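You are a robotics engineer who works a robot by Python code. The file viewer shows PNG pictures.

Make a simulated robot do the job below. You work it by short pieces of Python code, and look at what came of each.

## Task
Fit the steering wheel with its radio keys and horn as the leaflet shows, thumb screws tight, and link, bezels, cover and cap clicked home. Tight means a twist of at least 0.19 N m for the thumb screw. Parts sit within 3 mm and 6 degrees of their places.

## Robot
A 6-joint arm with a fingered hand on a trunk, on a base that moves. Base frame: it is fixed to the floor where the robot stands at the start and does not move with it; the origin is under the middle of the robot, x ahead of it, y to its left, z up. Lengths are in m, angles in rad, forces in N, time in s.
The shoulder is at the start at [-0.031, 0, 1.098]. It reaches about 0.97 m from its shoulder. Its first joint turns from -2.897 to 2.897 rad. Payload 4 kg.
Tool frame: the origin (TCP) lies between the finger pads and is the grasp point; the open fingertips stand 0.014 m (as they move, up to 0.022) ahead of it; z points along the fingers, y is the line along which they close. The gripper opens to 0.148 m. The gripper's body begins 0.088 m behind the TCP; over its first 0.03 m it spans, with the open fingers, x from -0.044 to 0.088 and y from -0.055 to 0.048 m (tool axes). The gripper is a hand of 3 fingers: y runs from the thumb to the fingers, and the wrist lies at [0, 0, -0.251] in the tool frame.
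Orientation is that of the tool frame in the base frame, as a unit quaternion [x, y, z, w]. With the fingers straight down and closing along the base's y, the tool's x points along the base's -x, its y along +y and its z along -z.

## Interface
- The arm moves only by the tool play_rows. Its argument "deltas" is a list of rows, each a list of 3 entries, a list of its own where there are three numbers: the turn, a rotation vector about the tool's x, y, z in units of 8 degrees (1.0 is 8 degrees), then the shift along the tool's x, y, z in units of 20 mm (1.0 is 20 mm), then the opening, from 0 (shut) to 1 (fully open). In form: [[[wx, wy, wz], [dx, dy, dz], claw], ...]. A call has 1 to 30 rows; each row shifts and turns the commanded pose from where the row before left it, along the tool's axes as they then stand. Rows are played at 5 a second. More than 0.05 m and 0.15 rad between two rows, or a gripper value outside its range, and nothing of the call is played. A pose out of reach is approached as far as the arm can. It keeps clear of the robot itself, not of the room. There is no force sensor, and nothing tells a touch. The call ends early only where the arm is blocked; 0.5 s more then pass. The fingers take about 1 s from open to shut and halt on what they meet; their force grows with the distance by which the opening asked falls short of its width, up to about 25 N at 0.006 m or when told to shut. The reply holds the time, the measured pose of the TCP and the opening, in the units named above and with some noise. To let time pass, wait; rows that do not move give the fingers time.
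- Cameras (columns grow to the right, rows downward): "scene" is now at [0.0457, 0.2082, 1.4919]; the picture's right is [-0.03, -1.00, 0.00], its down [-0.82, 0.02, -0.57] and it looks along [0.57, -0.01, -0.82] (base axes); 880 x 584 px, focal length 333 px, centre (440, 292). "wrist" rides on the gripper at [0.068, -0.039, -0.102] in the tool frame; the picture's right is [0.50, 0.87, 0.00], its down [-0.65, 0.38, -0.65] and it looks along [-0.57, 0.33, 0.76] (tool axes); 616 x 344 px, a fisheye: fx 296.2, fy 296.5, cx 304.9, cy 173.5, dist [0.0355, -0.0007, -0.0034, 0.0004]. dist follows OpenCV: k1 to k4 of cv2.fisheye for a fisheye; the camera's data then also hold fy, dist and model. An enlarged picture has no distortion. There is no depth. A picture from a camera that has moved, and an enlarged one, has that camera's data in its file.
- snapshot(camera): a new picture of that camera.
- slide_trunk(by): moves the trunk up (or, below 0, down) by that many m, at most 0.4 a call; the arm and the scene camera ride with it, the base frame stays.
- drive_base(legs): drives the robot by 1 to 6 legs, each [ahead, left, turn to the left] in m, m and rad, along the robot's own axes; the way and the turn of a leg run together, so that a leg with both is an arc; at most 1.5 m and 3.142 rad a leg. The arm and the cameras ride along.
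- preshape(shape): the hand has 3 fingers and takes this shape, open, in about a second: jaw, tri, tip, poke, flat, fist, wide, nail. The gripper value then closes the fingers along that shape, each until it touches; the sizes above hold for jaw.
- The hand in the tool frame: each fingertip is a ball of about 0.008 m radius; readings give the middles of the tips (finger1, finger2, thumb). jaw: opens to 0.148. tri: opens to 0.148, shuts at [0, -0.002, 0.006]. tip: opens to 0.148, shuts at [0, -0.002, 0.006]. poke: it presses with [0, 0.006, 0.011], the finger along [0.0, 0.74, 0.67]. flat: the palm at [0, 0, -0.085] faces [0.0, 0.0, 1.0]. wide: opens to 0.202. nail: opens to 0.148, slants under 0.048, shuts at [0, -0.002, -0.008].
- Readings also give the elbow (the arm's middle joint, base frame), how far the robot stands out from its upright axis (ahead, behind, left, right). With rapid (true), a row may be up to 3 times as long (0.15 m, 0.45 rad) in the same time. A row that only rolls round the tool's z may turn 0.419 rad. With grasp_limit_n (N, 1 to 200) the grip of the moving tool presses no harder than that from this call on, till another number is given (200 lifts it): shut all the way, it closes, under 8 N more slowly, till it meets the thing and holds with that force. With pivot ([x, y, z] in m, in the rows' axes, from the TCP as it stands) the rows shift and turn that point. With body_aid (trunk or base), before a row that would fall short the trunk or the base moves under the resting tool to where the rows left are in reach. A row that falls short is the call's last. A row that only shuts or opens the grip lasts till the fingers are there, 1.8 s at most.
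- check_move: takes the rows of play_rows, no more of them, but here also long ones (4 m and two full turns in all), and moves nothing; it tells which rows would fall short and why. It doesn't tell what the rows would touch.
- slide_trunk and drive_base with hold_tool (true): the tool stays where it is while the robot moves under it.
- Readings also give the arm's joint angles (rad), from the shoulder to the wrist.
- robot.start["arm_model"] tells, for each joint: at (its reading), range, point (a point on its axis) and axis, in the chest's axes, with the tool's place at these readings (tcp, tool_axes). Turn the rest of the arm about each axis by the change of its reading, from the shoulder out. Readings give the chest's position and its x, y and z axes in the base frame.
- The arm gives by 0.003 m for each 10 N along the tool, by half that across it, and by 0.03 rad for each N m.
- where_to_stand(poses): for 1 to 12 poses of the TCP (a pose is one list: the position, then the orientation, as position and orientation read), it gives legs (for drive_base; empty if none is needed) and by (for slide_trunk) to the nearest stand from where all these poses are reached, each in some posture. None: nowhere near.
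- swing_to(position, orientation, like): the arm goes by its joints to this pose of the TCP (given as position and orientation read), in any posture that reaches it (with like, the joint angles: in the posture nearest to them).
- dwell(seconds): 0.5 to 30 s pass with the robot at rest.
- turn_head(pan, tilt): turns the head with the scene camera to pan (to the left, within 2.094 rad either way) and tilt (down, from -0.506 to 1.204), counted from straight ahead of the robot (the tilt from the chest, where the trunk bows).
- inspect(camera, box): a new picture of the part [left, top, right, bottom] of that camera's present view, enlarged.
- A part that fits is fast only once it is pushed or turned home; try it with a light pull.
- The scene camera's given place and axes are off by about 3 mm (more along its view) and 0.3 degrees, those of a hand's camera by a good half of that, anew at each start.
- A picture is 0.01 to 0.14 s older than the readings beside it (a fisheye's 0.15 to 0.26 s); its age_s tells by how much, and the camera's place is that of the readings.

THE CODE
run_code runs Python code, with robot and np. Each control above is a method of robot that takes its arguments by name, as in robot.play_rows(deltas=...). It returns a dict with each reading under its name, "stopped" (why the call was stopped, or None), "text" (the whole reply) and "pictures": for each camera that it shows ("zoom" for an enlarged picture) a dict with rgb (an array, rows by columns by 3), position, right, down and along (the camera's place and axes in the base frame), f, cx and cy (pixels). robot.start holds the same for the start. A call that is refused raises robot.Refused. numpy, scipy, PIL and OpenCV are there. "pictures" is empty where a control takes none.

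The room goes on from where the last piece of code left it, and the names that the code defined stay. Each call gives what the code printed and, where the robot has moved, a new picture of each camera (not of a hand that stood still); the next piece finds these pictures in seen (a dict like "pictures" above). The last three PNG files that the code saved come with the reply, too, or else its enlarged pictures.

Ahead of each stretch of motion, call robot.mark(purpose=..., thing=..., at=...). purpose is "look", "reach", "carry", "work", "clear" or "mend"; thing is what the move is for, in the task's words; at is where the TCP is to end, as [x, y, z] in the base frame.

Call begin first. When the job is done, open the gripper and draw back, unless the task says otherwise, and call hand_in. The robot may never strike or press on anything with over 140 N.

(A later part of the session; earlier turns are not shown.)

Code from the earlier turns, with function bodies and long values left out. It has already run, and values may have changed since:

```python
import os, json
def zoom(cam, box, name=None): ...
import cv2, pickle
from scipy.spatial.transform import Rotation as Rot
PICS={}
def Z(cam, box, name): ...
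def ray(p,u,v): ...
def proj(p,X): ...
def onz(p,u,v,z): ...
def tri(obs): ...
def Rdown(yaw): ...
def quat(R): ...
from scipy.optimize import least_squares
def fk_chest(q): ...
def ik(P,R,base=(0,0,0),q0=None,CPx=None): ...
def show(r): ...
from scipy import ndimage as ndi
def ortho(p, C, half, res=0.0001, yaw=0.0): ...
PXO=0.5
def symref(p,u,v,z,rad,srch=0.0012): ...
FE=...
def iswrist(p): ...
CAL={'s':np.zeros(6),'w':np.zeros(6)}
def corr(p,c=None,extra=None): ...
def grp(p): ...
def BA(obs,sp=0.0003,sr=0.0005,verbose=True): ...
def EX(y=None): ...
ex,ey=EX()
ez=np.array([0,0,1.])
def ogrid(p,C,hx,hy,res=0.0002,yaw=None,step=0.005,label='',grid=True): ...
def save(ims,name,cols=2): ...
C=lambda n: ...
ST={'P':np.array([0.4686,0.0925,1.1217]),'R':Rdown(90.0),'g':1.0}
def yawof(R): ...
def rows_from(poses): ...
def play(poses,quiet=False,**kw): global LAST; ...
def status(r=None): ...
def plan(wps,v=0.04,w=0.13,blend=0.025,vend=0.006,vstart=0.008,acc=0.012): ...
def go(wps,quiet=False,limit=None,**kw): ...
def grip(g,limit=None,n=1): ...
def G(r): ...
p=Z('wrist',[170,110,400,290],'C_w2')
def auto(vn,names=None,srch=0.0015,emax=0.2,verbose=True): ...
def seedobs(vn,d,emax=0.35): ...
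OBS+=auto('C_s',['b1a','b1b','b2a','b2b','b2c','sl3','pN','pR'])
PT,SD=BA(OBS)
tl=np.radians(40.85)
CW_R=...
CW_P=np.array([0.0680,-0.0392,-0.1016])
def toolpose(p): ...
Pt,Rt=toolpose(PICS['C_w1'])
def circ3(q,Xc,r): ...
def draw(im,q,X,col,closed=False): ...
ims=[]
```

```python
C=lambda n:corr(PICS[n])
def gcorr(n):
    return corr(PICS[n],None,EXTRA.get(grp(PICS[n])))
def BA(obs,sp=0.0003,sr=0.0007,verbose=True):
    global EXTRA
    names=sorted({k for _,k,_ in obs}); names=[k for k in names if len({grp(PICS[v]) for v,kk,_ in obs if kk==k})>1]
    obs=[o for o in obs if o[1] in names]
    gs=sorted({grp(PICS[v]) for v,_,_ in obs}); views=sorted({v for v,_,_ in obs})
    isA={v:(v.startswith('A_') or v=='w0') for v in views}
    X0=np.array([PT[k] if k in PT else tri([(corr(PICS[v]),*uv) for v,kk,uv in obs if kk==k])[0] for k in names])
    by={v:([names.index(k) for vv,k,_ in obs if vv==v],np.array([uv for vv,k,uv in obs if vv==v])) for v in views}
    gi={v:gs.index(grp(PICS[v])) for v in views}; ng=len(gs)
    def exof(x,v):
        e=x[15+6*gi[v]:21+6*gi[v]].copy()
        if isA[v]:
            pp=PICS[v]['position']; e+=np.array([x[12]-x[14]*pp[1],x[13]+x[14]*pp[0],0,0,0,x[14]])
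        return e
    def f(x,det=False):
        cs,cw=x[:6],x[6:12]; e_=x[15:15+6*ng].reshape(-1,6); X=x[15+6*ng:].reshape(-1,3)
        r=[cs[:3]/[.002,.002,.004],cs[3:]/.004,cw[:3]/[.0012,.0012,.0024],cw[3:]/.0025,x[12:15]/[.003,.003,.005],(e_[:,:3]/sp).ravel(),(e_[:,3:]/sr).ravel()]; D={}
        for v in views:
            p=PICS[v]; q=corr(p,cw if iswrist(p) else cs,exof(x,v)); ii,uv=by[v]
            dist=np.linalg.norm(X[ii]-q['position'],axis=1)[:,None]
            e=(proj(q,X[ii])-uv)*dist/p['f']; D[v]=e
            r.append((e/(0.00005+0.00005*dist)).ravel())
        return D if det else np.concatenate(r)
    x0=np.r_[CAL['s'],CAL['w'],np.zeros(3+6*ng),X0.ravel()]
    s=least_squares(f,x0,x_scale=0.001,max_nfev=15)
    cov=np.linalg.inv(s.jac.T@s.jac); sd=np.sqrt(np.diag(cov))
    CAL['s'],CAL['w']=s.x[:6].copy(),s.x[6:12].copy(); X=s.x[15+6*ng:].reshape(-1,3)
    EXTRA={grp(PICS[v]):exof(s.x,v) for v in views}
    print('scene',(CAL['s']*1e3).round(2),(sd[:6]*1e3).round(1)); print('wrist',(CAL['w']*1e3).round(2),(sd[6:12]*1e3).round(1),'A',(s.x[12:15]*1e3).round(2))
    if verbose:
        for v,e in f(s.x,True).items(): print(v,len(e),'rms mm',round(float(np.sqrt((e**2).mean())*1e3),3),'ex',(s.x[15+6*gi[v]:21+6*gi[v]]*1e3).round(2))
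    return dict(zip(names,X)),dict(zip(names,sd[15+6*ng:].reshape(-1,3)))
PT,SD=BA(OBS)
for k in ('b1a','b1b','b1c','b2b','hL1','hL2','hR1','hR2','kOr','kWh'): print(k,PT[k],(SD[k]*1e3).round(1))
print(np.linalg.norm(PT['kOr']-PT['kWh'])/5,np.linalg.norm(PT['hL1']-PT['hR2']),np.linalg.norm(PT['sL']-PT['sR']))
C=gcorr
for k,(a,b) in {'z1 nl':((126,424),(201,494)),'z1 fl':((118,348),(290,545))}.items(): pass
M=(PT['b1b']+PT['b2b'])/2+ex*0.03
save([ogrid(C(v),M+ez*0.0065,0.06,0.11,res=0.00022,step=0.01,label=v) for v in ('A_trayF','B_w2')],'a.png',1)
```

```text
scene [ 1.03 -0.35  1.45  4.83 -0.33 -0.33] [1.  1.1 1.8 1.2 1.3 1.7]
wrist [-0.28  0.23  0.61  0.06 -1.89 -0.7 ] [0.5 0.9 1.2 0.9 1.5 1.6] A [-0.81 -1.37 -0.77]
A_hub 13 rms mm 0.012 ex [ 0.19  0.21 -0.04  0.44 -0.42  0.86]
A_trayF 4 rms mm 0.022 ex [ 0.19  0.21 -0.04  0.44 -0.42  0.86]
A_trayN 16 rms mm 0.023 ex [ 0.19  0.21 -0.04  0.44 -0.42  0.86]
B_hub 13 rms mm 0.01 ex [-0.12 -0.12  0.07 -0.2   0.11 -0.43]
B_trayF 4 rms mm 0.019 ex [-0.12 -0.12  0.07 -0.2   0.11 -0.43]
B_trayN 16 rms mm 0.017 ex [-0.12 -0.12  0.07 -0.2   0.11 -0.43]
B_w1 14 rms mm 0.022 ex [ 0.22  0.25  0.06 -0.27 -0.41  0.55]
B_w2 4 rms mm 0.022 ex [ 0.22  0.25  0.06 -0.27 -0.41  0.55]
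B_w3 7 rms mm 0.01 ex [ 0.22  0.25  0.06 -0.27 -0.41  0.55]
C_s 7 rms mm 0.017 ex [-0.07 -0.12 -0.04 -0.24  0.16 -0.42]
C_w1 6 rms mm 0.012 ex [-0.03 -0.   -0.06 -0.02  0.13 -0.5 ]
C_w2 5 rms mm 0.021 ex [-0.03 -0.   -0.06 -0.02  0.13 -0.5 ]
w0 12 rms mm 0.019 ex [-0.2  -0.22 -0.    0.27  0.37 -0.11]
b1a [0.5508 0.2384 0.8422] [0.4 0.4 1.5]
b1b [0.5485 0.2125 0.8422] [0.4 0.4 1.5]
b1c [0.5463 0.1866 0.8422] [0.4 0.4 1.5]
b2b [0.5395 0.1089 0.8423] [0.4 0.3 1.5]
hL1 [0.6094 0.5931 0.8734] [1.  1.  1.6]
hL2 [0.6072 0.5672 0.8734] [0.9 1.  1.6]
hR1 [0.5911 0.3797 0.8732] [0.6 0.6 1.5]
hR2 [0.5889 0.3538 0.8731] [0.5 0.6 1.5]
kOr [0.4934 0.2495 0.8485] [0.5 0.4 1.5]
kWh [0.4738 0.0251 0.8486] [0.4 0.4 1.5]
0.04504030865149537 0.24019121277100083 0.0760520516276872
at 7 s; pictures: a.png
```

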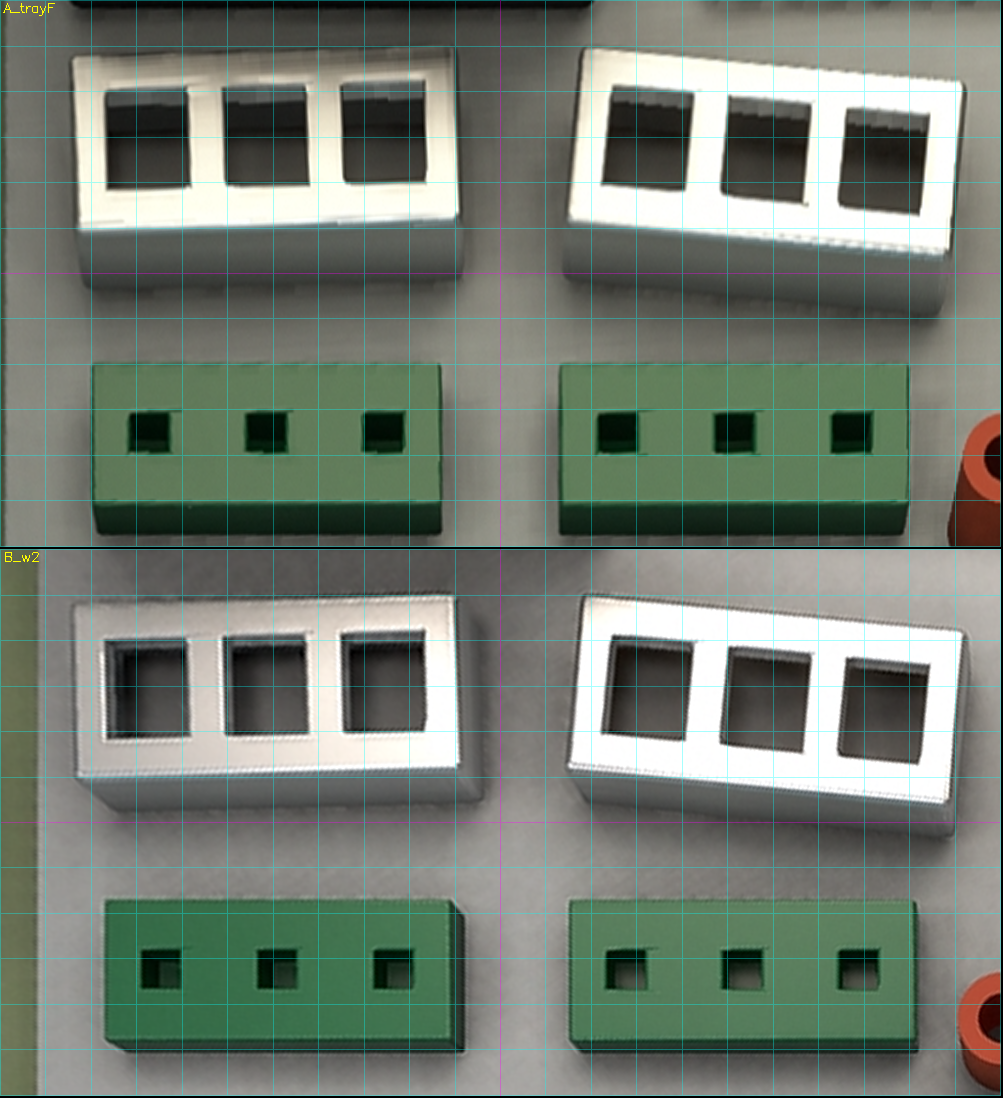

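```python
BIAS={'P':np.zeros(3),'w':np.zeros(3)}
def meas():
    p=robot.snapshot(camera='wrist')['pictures']['wrist']
    return toolpose(p)
def upd(a=1.0,z=True):
    P,R=meas(); b=P-ST['P']
    if not z: b[2]=BIAS['P'][2]
    BIAS['P']+=a*(b-BIAS['P']); BIAS['w']+=a*(Rot.from_matrix(R@ST['R'].T).as_rotvec()-BIAS['w'])
    return P,R
def W(P,y,g):
    R=Rdown(y) if np.isscalar(y) else y
    return (np.array(P,float)-BIAS['P'],Rot.from_rotvec(-BIAS['w']).as_matrix()@R,g)
def where():
    P,R=meas(); e=Rot.from_matrix(R@Rdown(yawof(R)).T).as_rotvec()
    print('   tool',P,'yaw %.2f'%yawof(R),'tilt mrad',(e[:2]*1e3).round(1),'dev mm',((P-ST['P']-BIAS['P'])*1e3).round(1)); return P,R
upd(); print(BIAS)
YAW=-4.92; ex,ey=EX()
T=PT['b1b']+ex*0.0086
go([W([T[0],T[1],0.885],YAW,G(0.039)),W([T[0],T[1],0.850],YAW,G(0.039))],v=0.02,vend=0.003)
where()
p=Z('scene',[515,275,605,335],'a')
p=Z('wrist',[170,50,440,250],'b')
```

```text
{'P': array([ 0.0004, -0.0007, -0.0003]), 'w': array([-0.0039,  0.003 ,  0.0038])}
t 8.1 cmd [0.5567 0.2125 0.8503] yaw -5.1 | meas-cmd mm [ 0.7  0.2 -1.1] mrad [ 0. -1.  1.] w 0.0621 g 0.419
   tips [[0.0321, 0.0189, 0.0055], [-0.0335, 0.0188, 0.0059], [0.0001, -0.0389, 0.0058]] q [0.147, 0.513, 0.0, 1.895, 0.052, 0.576, -0.098]
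   tool [0.5581 0.2124 0.8496] yaw -5.12 tilt mrad [ 3.5 -2.6] dev mm [ 1.1  0.6 -0.4]
at 8 s; pictures: scene, wrist, a.png, b.png
```

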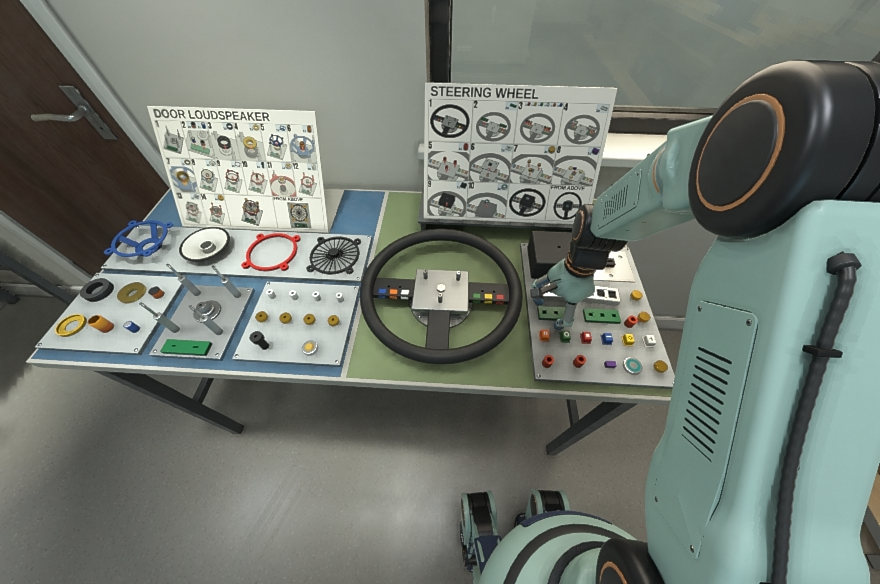

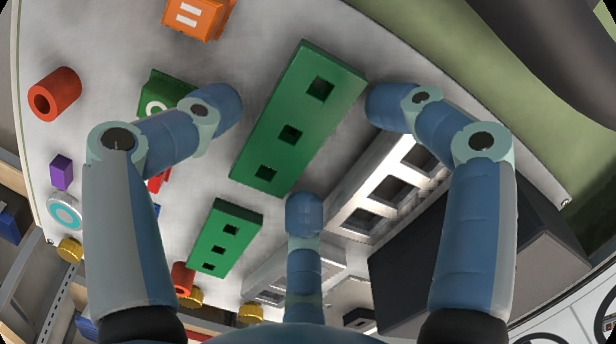

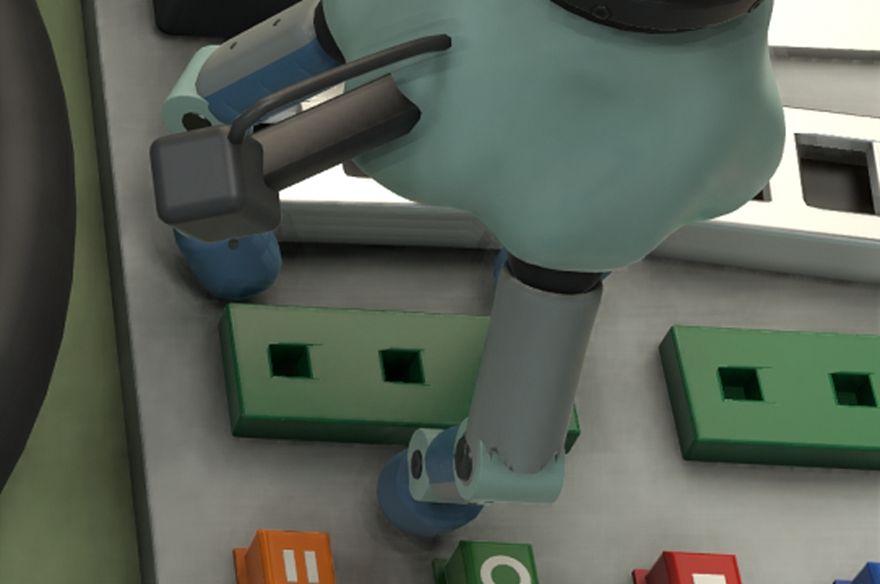

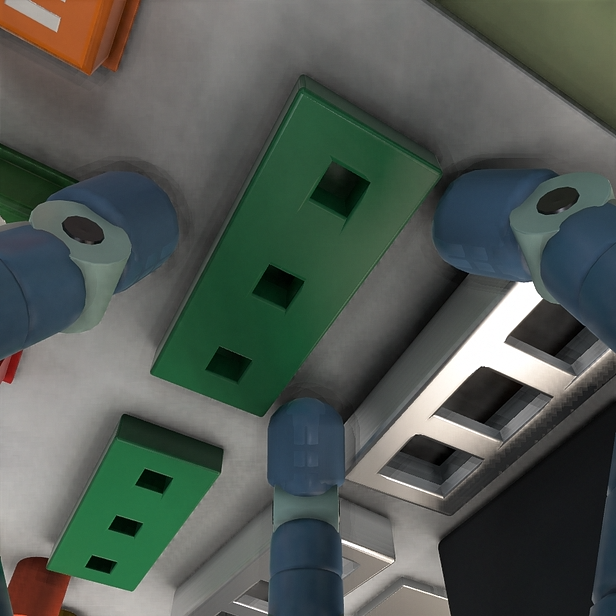

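```python
PICS['D_w']=PICS['b']; PICS['D_s']=PICS['a']
OBS+=auto('D_w',['b1a','b1b','b1c','b2a','b2b','b2c'],srch=0.002,emax=0.12)
BIAS['w'][:]=0; BIAS['P']=np.array([0.0007,-0.0002,-0.0005])
go([W([T[0],T[1],0.8475],YAW,G(0.039))],v=0.002)
where()
```

```text
D_w b1a e 0.11 [0.91 1.91]
D_w b1b e 9.00 [1. 2.]
D_w b1c e 9.00 [1. 2.]
D_w b2a e 9.00 [1.2 2. ]
D_w b2b e 9.00 [1.2 2. ]
D_w b2c e 9.00 [1.2 2. ]
t 9.1 cmd [0.5564 0.212  0.848 ] yaw -4.9 | meas-cmd mm [0.8 0.7 0.7] mrad [ 3. -3. -3.] w 0.0622 g 0.419
   tips [[0.0325, 0.0194, 0.006], [-0.0335, 0.0188, 0.0059], [0.0001, -0.0389, 0.0058]] q [0.145, 0.515, 0.0, 1.897, 0.045, 0.574, -0.091]
   tool [0.5581 0.2126 0.8499] yaw -5.13 tilt mrad [ 1.4 -3.4] dev mm [1.  0.8 2.4]
at 9 s; pictures: scene, wrist
```

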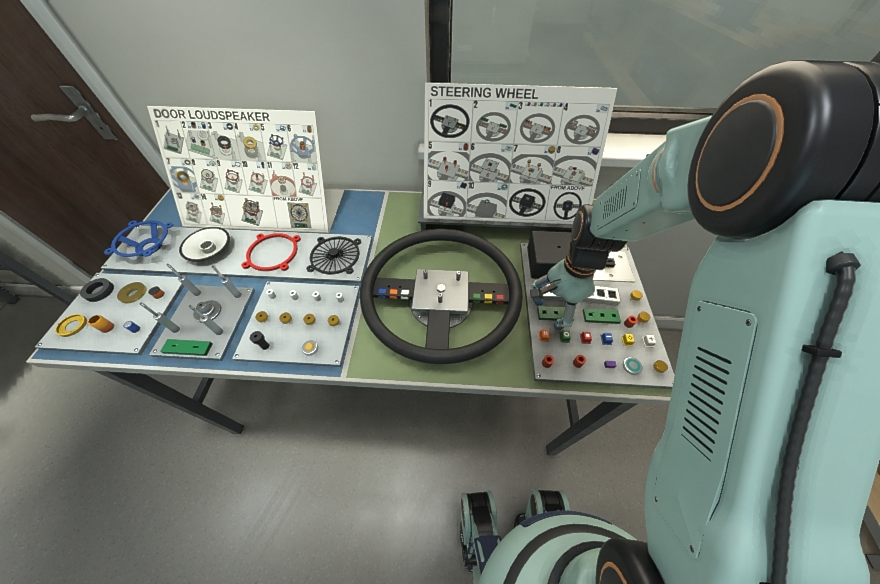

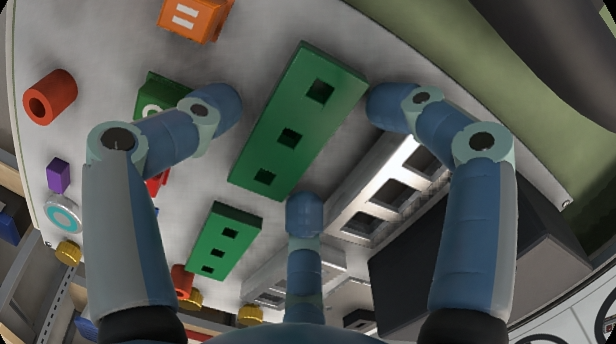

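```python
OBS=[o for o in OBS if o[0]!='D_w']
p=Z('wrist',[170,50,440,250],'D_w'); print({k:v for k,v in p.items() if k!='rgb'})
p=Z('wrist',[0,0,250,160],'D_w2')
new=auto('D_w',['b1a','b1b','b1c','b2a','b2b','b2c'],srch=0.003,emax=0.12)+auto('D_w2',['kOr','sl2'],srch=0.003)
p=Z('scene',[515,275,605,335],'a')
```

```text
{'position': array([0.5248, 0.2837, 0.9515]), 'right': array([0.9072, 0.4206, 0.0037]), 'down': array([ 0.316 , -0.6872,  0.6542]), 'along': array([ 0.2777, -0.5923, -0.7563]), 'f': 597.4, 'cx': 307.6, 'cy': 364.4, 'age_s': 0.201}
D_w b1a e 0.11 [1.45 0.96]
D_w b1b e 0.10 [1.43 0.77]
D_w b1c e 0.10 [1.46 0.48]
D_w b2a e 0.04 [ 1.49 -0.16]
D_w b2b e 0.04 [ 1.54 -0.46]
D_w b2c e 0.04 [ 1.54 -0.8 ]
D_w2 kOr e 0.03 [0.97 0.86]
D_w2 sl2 e 0.10 [ 0.1  -0.08]
at 9 s; pictures: D_w.png, D_w2.png, a.png
```

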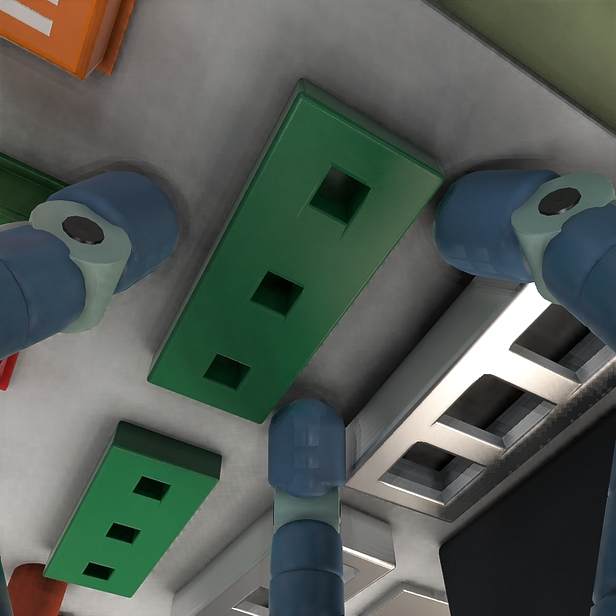

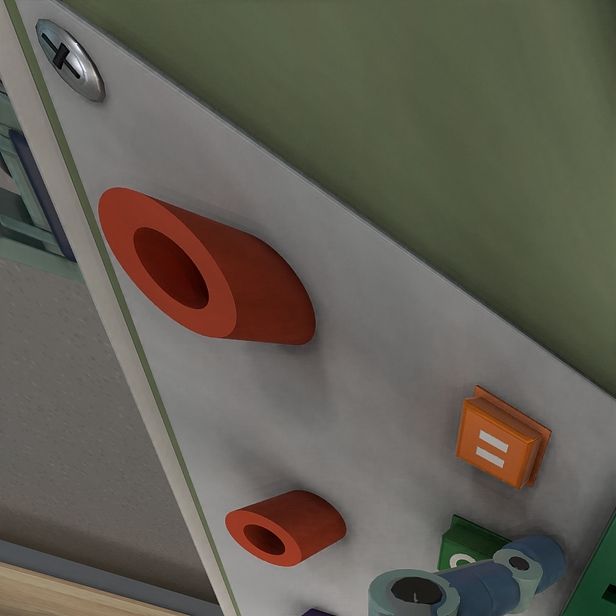

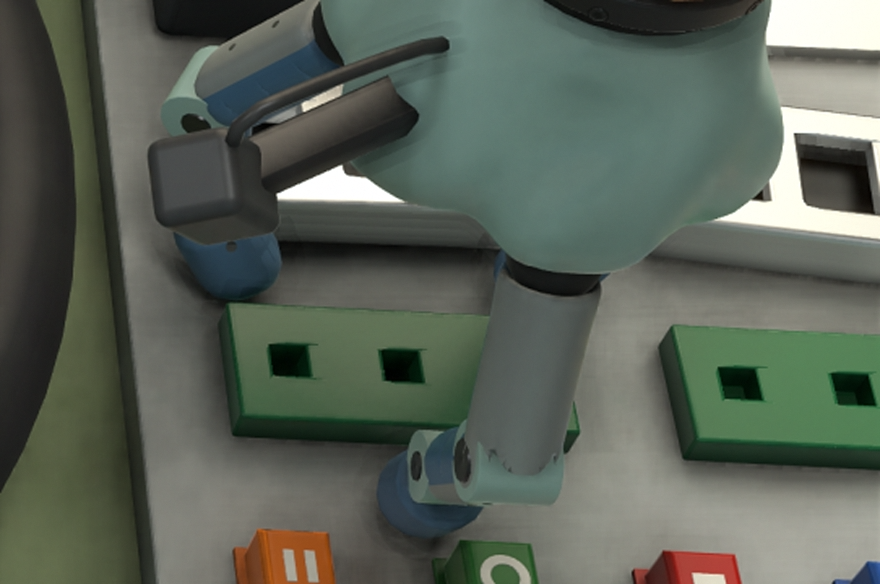

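```python
def pnp(obs,sp=0.001,sr=0.003,verbose=True):
    """obs share one camera place; returns the extra [dP, drot]"""
    def f(e):
        r=[e[:3]/sp,e[3:]/sr]
        for v,k,uv in obs:
            q=corr(PICS[v],None,e); dist=np.linalg.norm(PT[k]-q['position'])
            r.append((proj(q,PT[k])[0]-uv)*dist/q['f']/0.00008)
        return np.concatenate(r)
    s=least_squares(f,np.zeros(6),loss='soft_l1',x_scale=0.001); sd=np.sqrt(np.diag(np.linalg.inv(s.jac.T@s.jac)))
    res=np.linalg.norm(s.fun[6:].reshape(-1,2),axis=1)*0.08
    if verbose: print('   pnp ex',(s.x*1e3).round(2),'sd',(sd*1e3).round(2),{o[1]:round(float(x),2) for o,x in zip(obs,res)})
    return s.x
def toolfrom(p,e):
    q=dict(p); A=np.stack([p['right'],p['down'],p['along']],1); U,_,Vt=np.linalg.svd(A); A=U@Vt
    c=CAL['w']; pos=np.array(p['position'])+A@c[:3]+e[:3]; A2=Rot.from_rotvec(e[3:]).as_matrix()@A
    q['position']=pos-A2@c[:3]; q['right'],q['down'],q['along']=A2.T
    return toolpose(q)
def ptool(P,R,s='tool'):
    e=Rot.from_matrix(R@Rdown(yawof(R)).T).as_rotvec()
    print('  ',s,(P*1e3).round(2),'yaw %.2f'%yawof(R),'tilt mrad',(e[:2]*1e3).round(1),'minus cmd mm',((P-ST['P'])*1e3).round(2),'mrad',(Rot.from_matrix(R@ST['R'].T).as_rotvec()*1e3).round(1))
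e=pnp(new); ptool(*toolfrom(PICS['D_w'],e))
old=auto('b',['b1a','b1b','b1c','b2a','b2b','b2c'],srch=0.004,emax=0.15)
e=pnp(old); ptool(*toolfrom(PICS['b'],e),'before')
```

```text
pnp ex [-1.54 -1.4  -0.75  1.98 -3.34 -1.13] sd [0.13 0.08 0.13 0.8  0.9  0.4 ] {'b1a': 0.05, 'b1b': 0.05, 'b1c': 0.01, 'b2a': 0.04, 'b2b': 0.01, 'b2c': 0.01, 'kOr': 0.03, 'sl2': 0.01}
   tool [556.83 211.37 849.14] yaw -5.19 tilt mrad [ 3.4 -6.7] minus cmd mm [ 0.45 -0.63  1.14] mrad [ 3.4 -6.7 -4.7]
b b1a e 0.11 [0.91 1.91]
b b1b e 0.10 [0.95 2.47]
b b1c e 0.10 [1.06 2.95]
b b2a e 0.03 [1.2  3.81]
b b2b e 9.00 [1.3 4. ]
b b2c e 9.00 [1.3 4. ]
   pnp ex [-1.29 -1.12  2.04 -0.1   0.49 -1.31] sd [0.37 0.19 0.49 2.5  3.01 1.18] {'b1a': 0.04, 'b1b': 0.05, 'b1c': 0.04, 'b2a': 0.03}
   before [556.71 211.26 851.66] yaw -5.20 tilt mrad [ 3.4 -2.1] minus cmd mm [ 0.33 -0.75  3.66] mrad [ 3.4 -2.1 -4.8]
at 9 s; pictures: none, as the robot has not moved
```

```python
def loc(boxes,names=None,srch=0.003,emax=0.15,tag='L',verbose=True):
    obs=[]
    for i,b in enumerate(boxes):
        vn='%s%d'%(tag,i); PICS[vn]=zoom('wrist',b)
        obs+=auto(vn,names,srch=srch,emax=emax,verbose=False)
    e=pnp(obs,verbose=verbose); P,R=toolfrom(PICS['%s0'%tag],e); ptool(P,R)
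    for i in range(len(boxes)): EXTRA[grp(PICS['%s%d'%(tag,i)])]=e
    return P,R,obs
LAST=robot.dwell(seconds=0.5); status(); where()
P,R,o=loc([[170,50,440,250],[0,0,250,160]],['b1a','b1b','b1c','b2a','b2b','b2c','kOr','sl2'])
```

```text
t 9.6 cmd [0.5564 0.212  0.848 ] yaw -4.9 | meas-cmd mm [1.4 0.5 0.5] mrad [ 3. -3. -3.] w 0.0624 g 0.419
   tips [[0.0346, 0.0189, 0.0058], [-0.0331, 0.0187, 0.0051], [0.0001, -0.0389, 0.0058]] q [0.145, 0.515, 0.0, 1.897, 0.045, 0.574, -0.091]
   tool [0.5582 0.2125 0.8499] yaw -5.14 tilt mrad [ 1.4 -3.5] dev mm [1.1 0.7 2.4]
   pnp ex [-0.93 -1.15 -0.62  1.1   0.98 -1.13] sd [0.13 0.08 0.13 0.77 0.87 0.4 ] {'b1a': 0.05, 'b1b': 0.04, 'b1c': 0.02, 'b2a': 0.05, 'b2b': 0.01, 'b2c': 0.0, 'kOr': 0.03, 'sl2': 0.01}
   tool [557.09 211.43 849.18] yaw -5.21 tilt mrad [ 2.5 -2.5] minus cmd mm [ 0.71 -0.57  1.18] mrad [ 2.5 -2.5 -5. ]
at 10 s; pictures: scene, wrist, 065_zoom.png, 066_zoom.png
```

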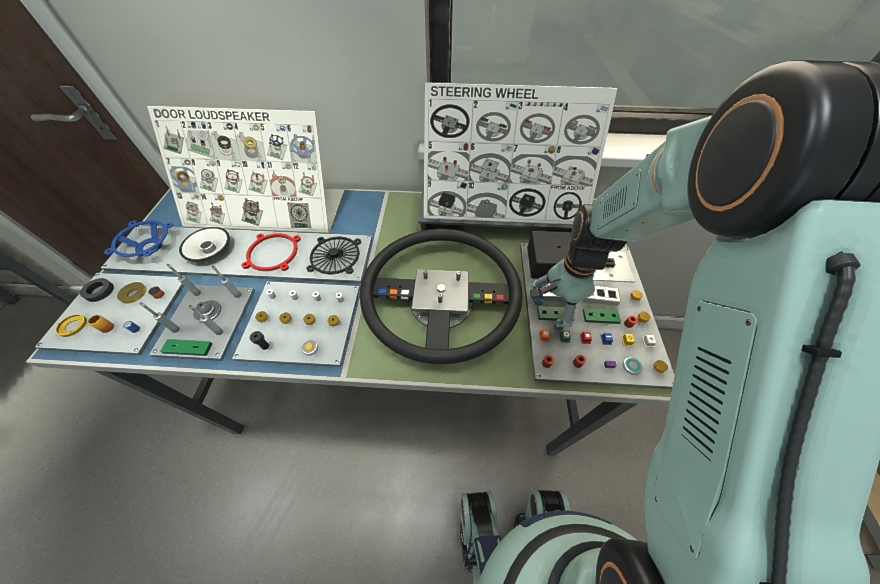

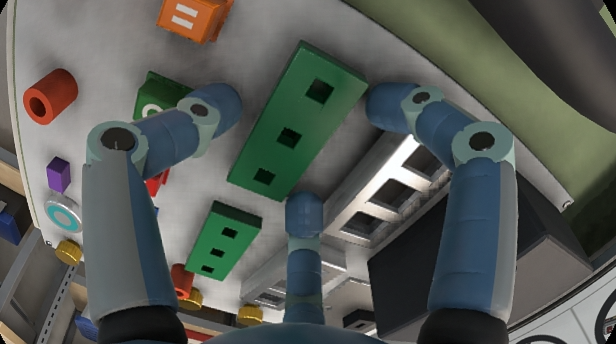

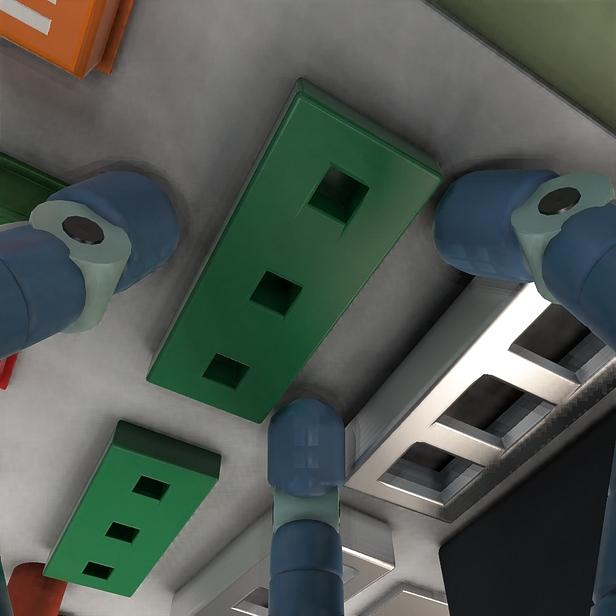

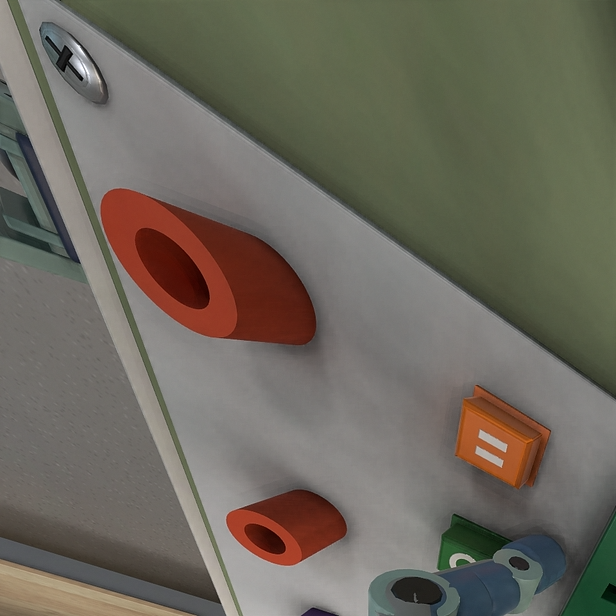

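```python
grip(0.0,limit=10); where()
p=Z('wrist',[170,50,440,250],'b')
p=Z('scene',[515,275,605,335],'a')
```

```text
t 10.7 cmd [0.5564 0.212  0.848 ] yaw -4.9 | meas-cmd mm [1.6 0.5 0.3] mrad [-0. -0. -5.] w 0.0473 g 0.0
   tips [[0.031, 0.0176, 0.0063], [-0.0273, 0.0162, 0.0057], [-0.0002, -0.0293, 0.0054]] q [0.145, 0.515, 0.0, 1.894, 0.044, 0.579, -0.089]
   tool [0.5574 0.2114 0.8501] yaw -5.19 tilt mrad [2.8 1.1] dev mm [ 0.3 -0.4  2.6]
at 11 s; pictures: scene, wrist, b.png, a.png
```

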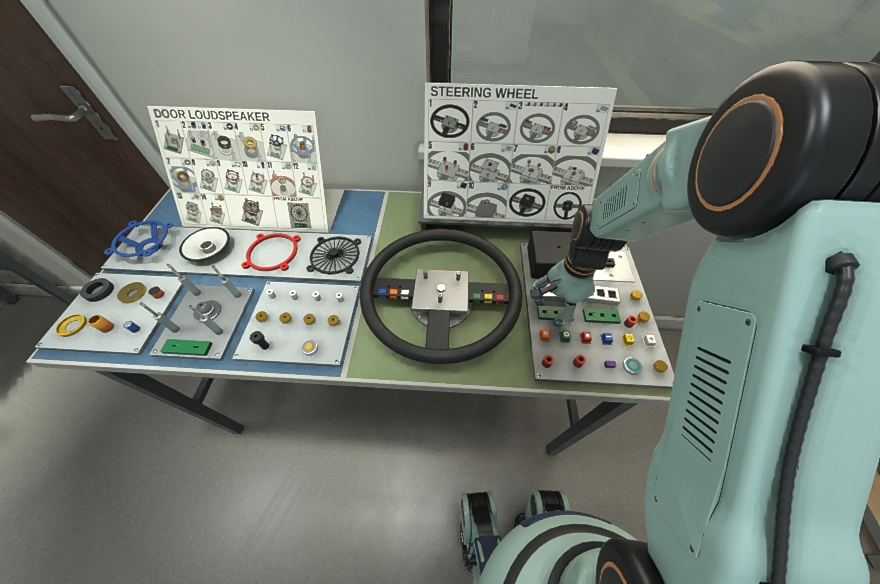

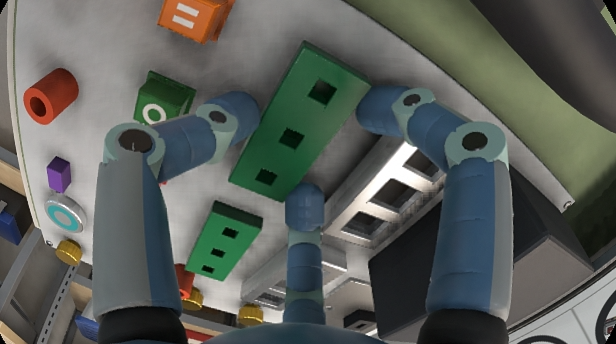

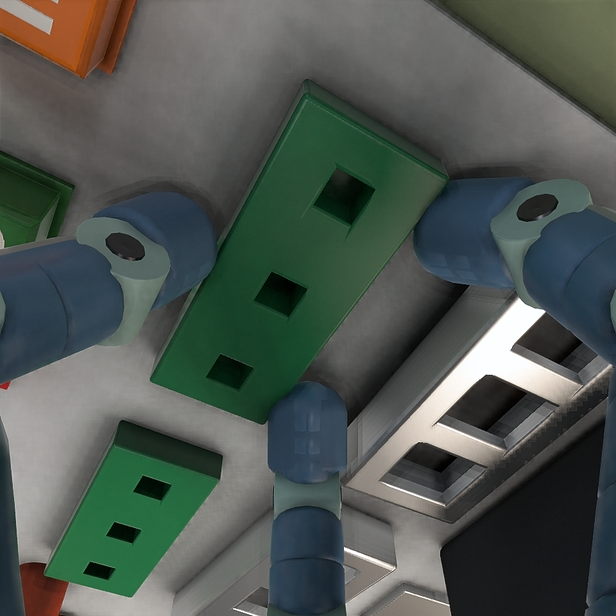

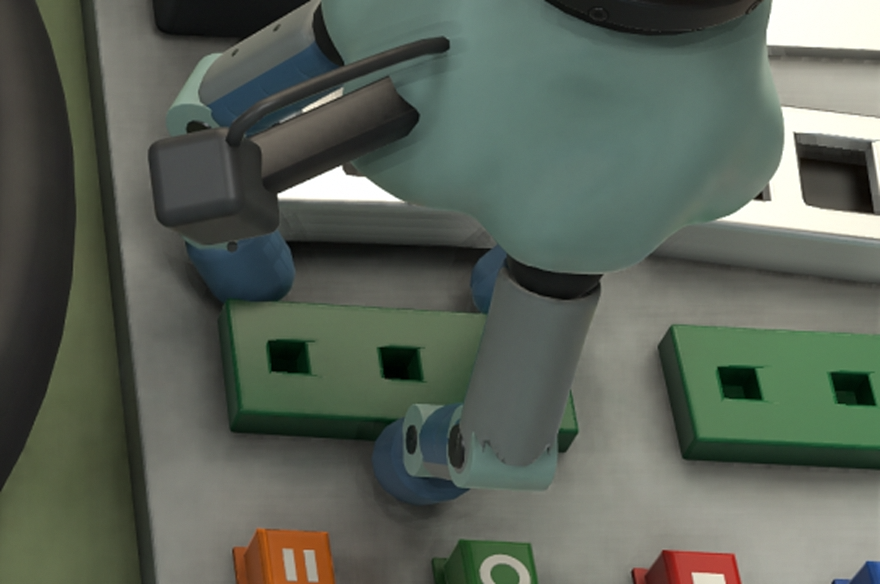

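```python
robot.mark(purpose='carry',thing='left key board',at=[0.617,0.579,0.89])
BIAS['P']=np.array([0.0007,-0.0005,0.0])
P0=ST['P'].copy()
play(plan([(P0+[0,0,0.032],ST['R'],0.0)],v=0.008,vstart=0.003,acc=0.003,vend=0.005)+[(P0+[0,0,0.032],ST['R'],0.0)]); where()
p=Z('wrist',[170,20,440,250],'b')
p=Z('scene',[515,275,605,335],'a')
```

```text
t 12.3 cmd [0.5564 0.212  0.88  ] yaw -4.9 | meas-cmd mm [-0.1  1.7 -0.1] mrad [ 3. -3. -5.] w 0.0418 g 0.0
   tips [[0.0193, 0.0141, 0.003], [-0.0177, 0.0148, 0.0036], [0.0007, -0.0274, 0.0065]] q [0.147, 0.452, 0.0, 1.892, 0.044, 0.644, -0.089]
   tool [0.5571 0.2132 0.8807] yaw -5.25 tilt mrad [ 3.9 -0.3] dev mm [0.1 1.7 0.7]
at 12 s; pictures: scene, wrist, b.png, a.png
```

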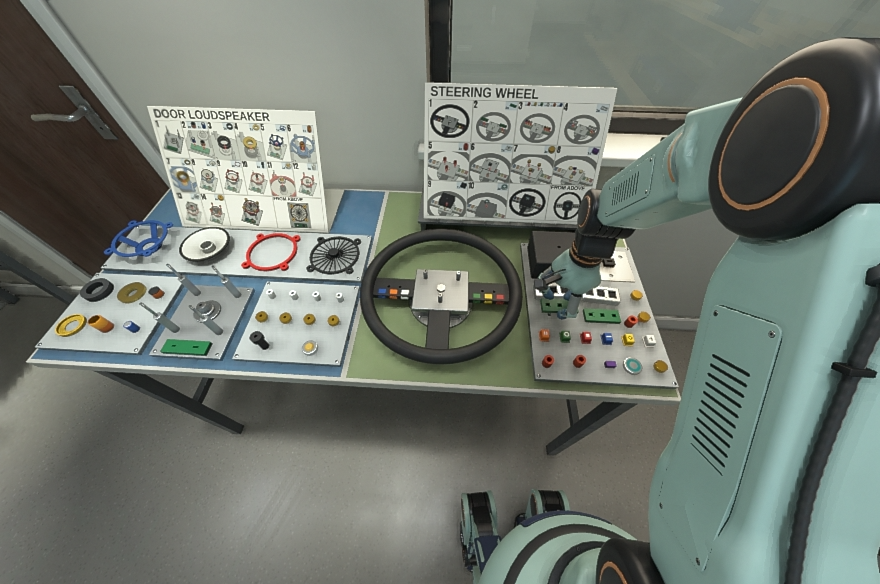

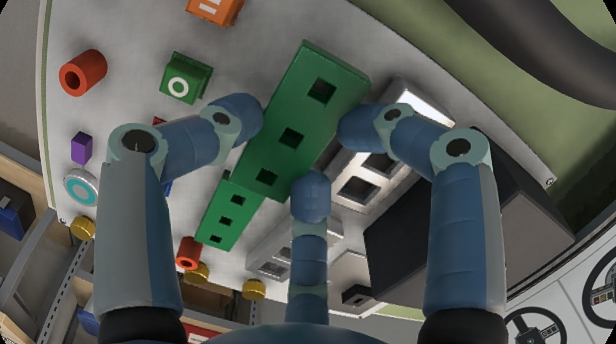

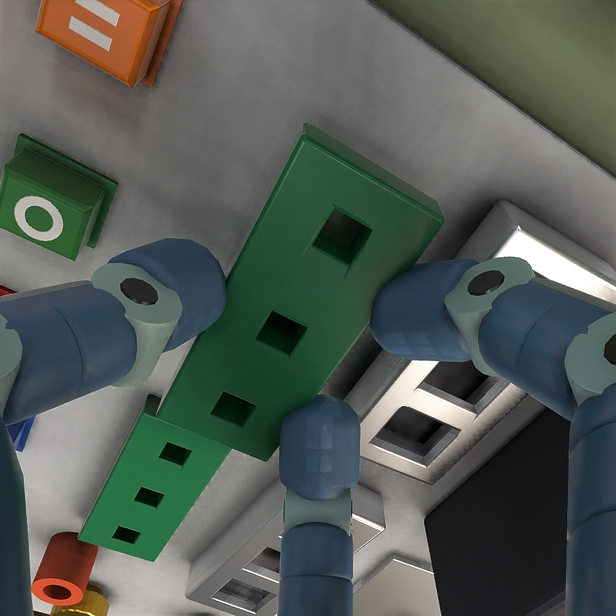

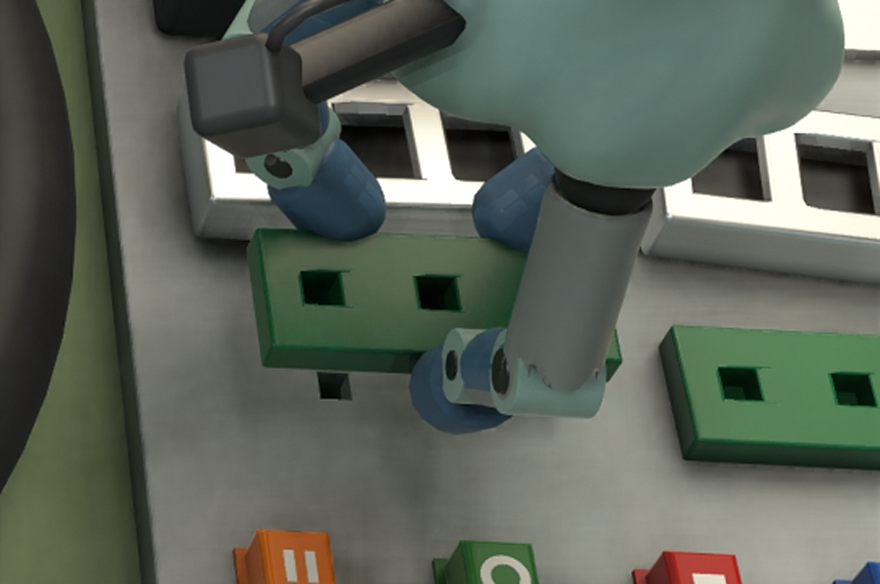

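```python
def rect(a,b,z,c=(0,0),trim=0.0008):
    x,y=c; a/=2; b/=2
    return [((x-a,y-b+trim,z),(x-a,y+b-trim,z)),((x+a,y-b+trim,z),(x+a,y+b-trim,z)),((x-a+trim,y-b,z),(x+a-trim,y-b,z)),((x-a+trim,y+b,z),(x+a-trim,y+b,z))]
def circle(r,z,c=(0,0),n=36):
    t=np.linspace(0,2*np.pi,n+1); P=np.stack([c[0]+r*np.cos(t),c[1]+r*np.sin(t),z+0*t],1); return list(zip(P[:-1],P[1:]))
def samples(segs,ds=0.001):
    X=[];T=[]
    for a,b in segs:
        a=np.array(a,float); b=np.array(b,float); L=np.linalg.norm(b-a); n=max(1,int(round(L/ds)))
        for u in (np.arange(n)+.5)/n: X.append(a+u*(b-a)); T.append((b-a)/L)
    return np.array(X),np.array(T)
def fingermask(rgb):
    h=cv2.cvtColor(cv2.GaussianBlur(rgb,(0,0),1.2),cv2.COLOR_RGB2HSV).astype(int)
    m=(h[...,0]>97)&(h[...,0]<112)&(h[...,1]>50)&(h[...,1]<175)
    m=ndi.binary_opening(m,iterations=2)
    return ndi.binary_dilation(m,iterations=4)
def edgepts(q,Xw,Tw,rng,mask=None,gmin=2.5):
    im=cv2.GaussianBlur(np.sqrt(q['rgb'].astype(np.float32))*16,(0,0),0.9); H,Wd=im.shape[:2]
    uv=proj(q,Xw); t=proj(q,Xw+Tw*1e-4)-uv; t/=np.linalg.norm(t,axis=1)[:,None]; n=np.stack([-t[:,1],t[:,0]],1)
    sc=q['f']/np.mean((Xw-q['position'])@q['along']); k=max(2.,rng*sc); s=np.arange(-k-1,k+1.01,0.25)
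    prof=0
    for o in (-1.5,0,1.5):
        Pp=(uv[:,None,:]+s[None,:,None]*n[:,None,:]+o*t[:,None,:]-PXO).astype(np.float32)
        prof=prof+cv2.remap(im,Pp[...,0],Pp[...,1],cv2.INTER_CUBIC)/3
    g=np.linalg.norm(prof[:,4:]-prof[:,:-4],axis=2); ss=s[2:-2]
    gw=g*np.exp(-0.5*(ss/(k*1.0))**2); j=gw.argmax(1); ok=(j>0)&(j<len(ss)-1)&(g[np.arange(len(j)),j]>gmin)
    off=np.zeros(len(j))
    for i in np.nonzero(ok)[0]:
        jj=j[i]
        while 0<jj<len(ss)-1 and max(g[i,jj-1],g[i,jj+1])>g[i,jj]: jj+=1 if g[i,jj+1]>g[i,jj-1] else -1
        if not 0<jj<len(ss)-1: ok[i]=False; continue
        a,b,c=g[i,jj-1:jj+2]; off[i]=ss[jj]+0.25*0.5*(a-c)/(a-2*b+c-1e-9)
    E=uv+off[:,None]*n; ok&=(E[:,0]>3)&(E[:,0]<Wd-3)&(E[:,1]>3)&(E[:,1]<H-3)
    if mask is not None:
        ii=np.clip(E.astype(int),0,[Wd-1,H-1]); ok&=~mask[ii[:,1],ii[:,0]]
    return E,n,ok,sc
def fit(cams,model,P,R,par=(),free=(1,1,1,1,1,1),rngs=(0.002,0.001,0.0005,0.0004),prior=(0.003,0.05),masks=True,out=None,ds=0.001,verbose=True):
    """model(par,cam_pos_local)->segments in the part's frame"""
    P=np.array(P,float); R=np.array(R); P0,R0=P.copy(),R.copy(); par=np.array(par,float); fr=np.nonzero(free)[0]; npar=len(par)
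    ms=[fingermask(q['rgb']) if masks else None for q in cams]; x=np.r_[np.zeros(len(fr)),par]
    def un(x):
        d=np.zeros(6); d[fr]=x[:len(fr)]; return P0+d[:3],Rot.from_rotvec(d[3:]).as_matrix()@R0,x[len(fr):],d
    for rng in rngs:
        P,R,pa,_=un(x); data=[]
        for q,m in zip(cams,ms):
            cl=R.T@(q['position']-P); X,Tn=samples(model(pa,cl),ds); J=[]
            for i in range(npar):
                p2=pa.copy(); p2[i]+=1e-7; X2=samples(model(p2,cl),ds)[0]; J.append((X2-X)/1e-7 if len(X2)==len(X) else X*0)
            E,n,ok,sc=edgepts(q,X@R.T+P,Tn@R.T,rng,m); data.append((q,X[ok],[j[ok] for j in J],E[ok],n[ok],sc,pa.copy()))
        def f(x):
            P,R,pa,d=un(x); r=[d[:3]/prior[0],d[3:]/prior[1]]
            for q,X,J,E,n,sc,pa0 in data:
                Xx=X+sum((j*(a-b) for j,a,b in zip(J,pa,pa0)),0*X)
                if len(X): r.append(((proj(q,Xx@R.T+P)-E)*n).sum(1)/sc/max(0.00012,rng/5))
            return np.concatenate(r)
        s=least_squares(f,x,loss='cauchy',x_scale=0.001); x=s.x
    P,R,pa,d=un(x); sd=np.sqrt(np.diag(np.linalg.pinv(s.jac.T@s.jac)))
    r=s.fun[6:]*max(0.00012,rng/5)
    if verbose: print('   fit n',[len(d_[1]) for d_ in data],'med res mm %.3f'%(np.median(abs(r))*1e3),'moved',(d*1e3).round(1),'sd',(sd*1e3).round(2),'par',(pa*1e3).round(2))
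    if out:
        ims=[]
        for q,X,J,E,n,sc,_ in data:
            im=q['rgb'].copy()
            for a,b in model(pa,R.T@(q['position']-P)): draw(im,q,np.array([a,b])@R.T+P,(255,0,255))
            for e in E: cv2.circle(im,(int((e[0]-.5)*16),int((e[1]-.5)*16)),14,(255,255,0),-1,cv2.LINE_AA,4)
            ims.append(im)
        save(ims,out,min(2,len(ims)))
    return P,R,pa
def Rz(y): return Rot.from_euler('z',y,degrees=True).as_matrix()
def pose_str(P,R):
    y=np.degrees(np.arctan2(R[1,0],R[0,0])); return 'P %s yaw %.2f  z-axis lean (along ex,ey) deg %s'%((P*1e3).round(2),y,np.degrees([R[:,2]@ex,R[:,2]@ey]).round(2))
def m_board(pa,c):
    a,b,h=pa if len(pa) else BD
    return rect(a,b,0)+sum((rect(h,h,0,(0,y)) for y in (-.026,0,.026)),[])
_=fit([C('B_w1'),C('A_trayN'),C('B_trayN'),C('C_w2'),C('L0')],m_board,PT['b2b'],Rz(YAW),par=(0.031,0.077,0.009),rngs=(0.001,0.0005,0.0004),out='c.png'); print(pose_str(*_[:2])); BD=tuple(_[2])
```

```text
fit n [295, 296, 296, 296, 296] med res mm 0.110 moved [-0.1  0.  -0.   5.1 34.6  0.9] sd [0.01 0.01 0.02 0.65 1.81 0.44 0.03 0.04 0.02] par [31.97 77.94  8.8 ]
P [539.38 108.9  842.29] yaw -4.87  z-axis lean (along ex,ey) deg [ 2.   -0.12]
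at 12 s; pictures: c.png
```

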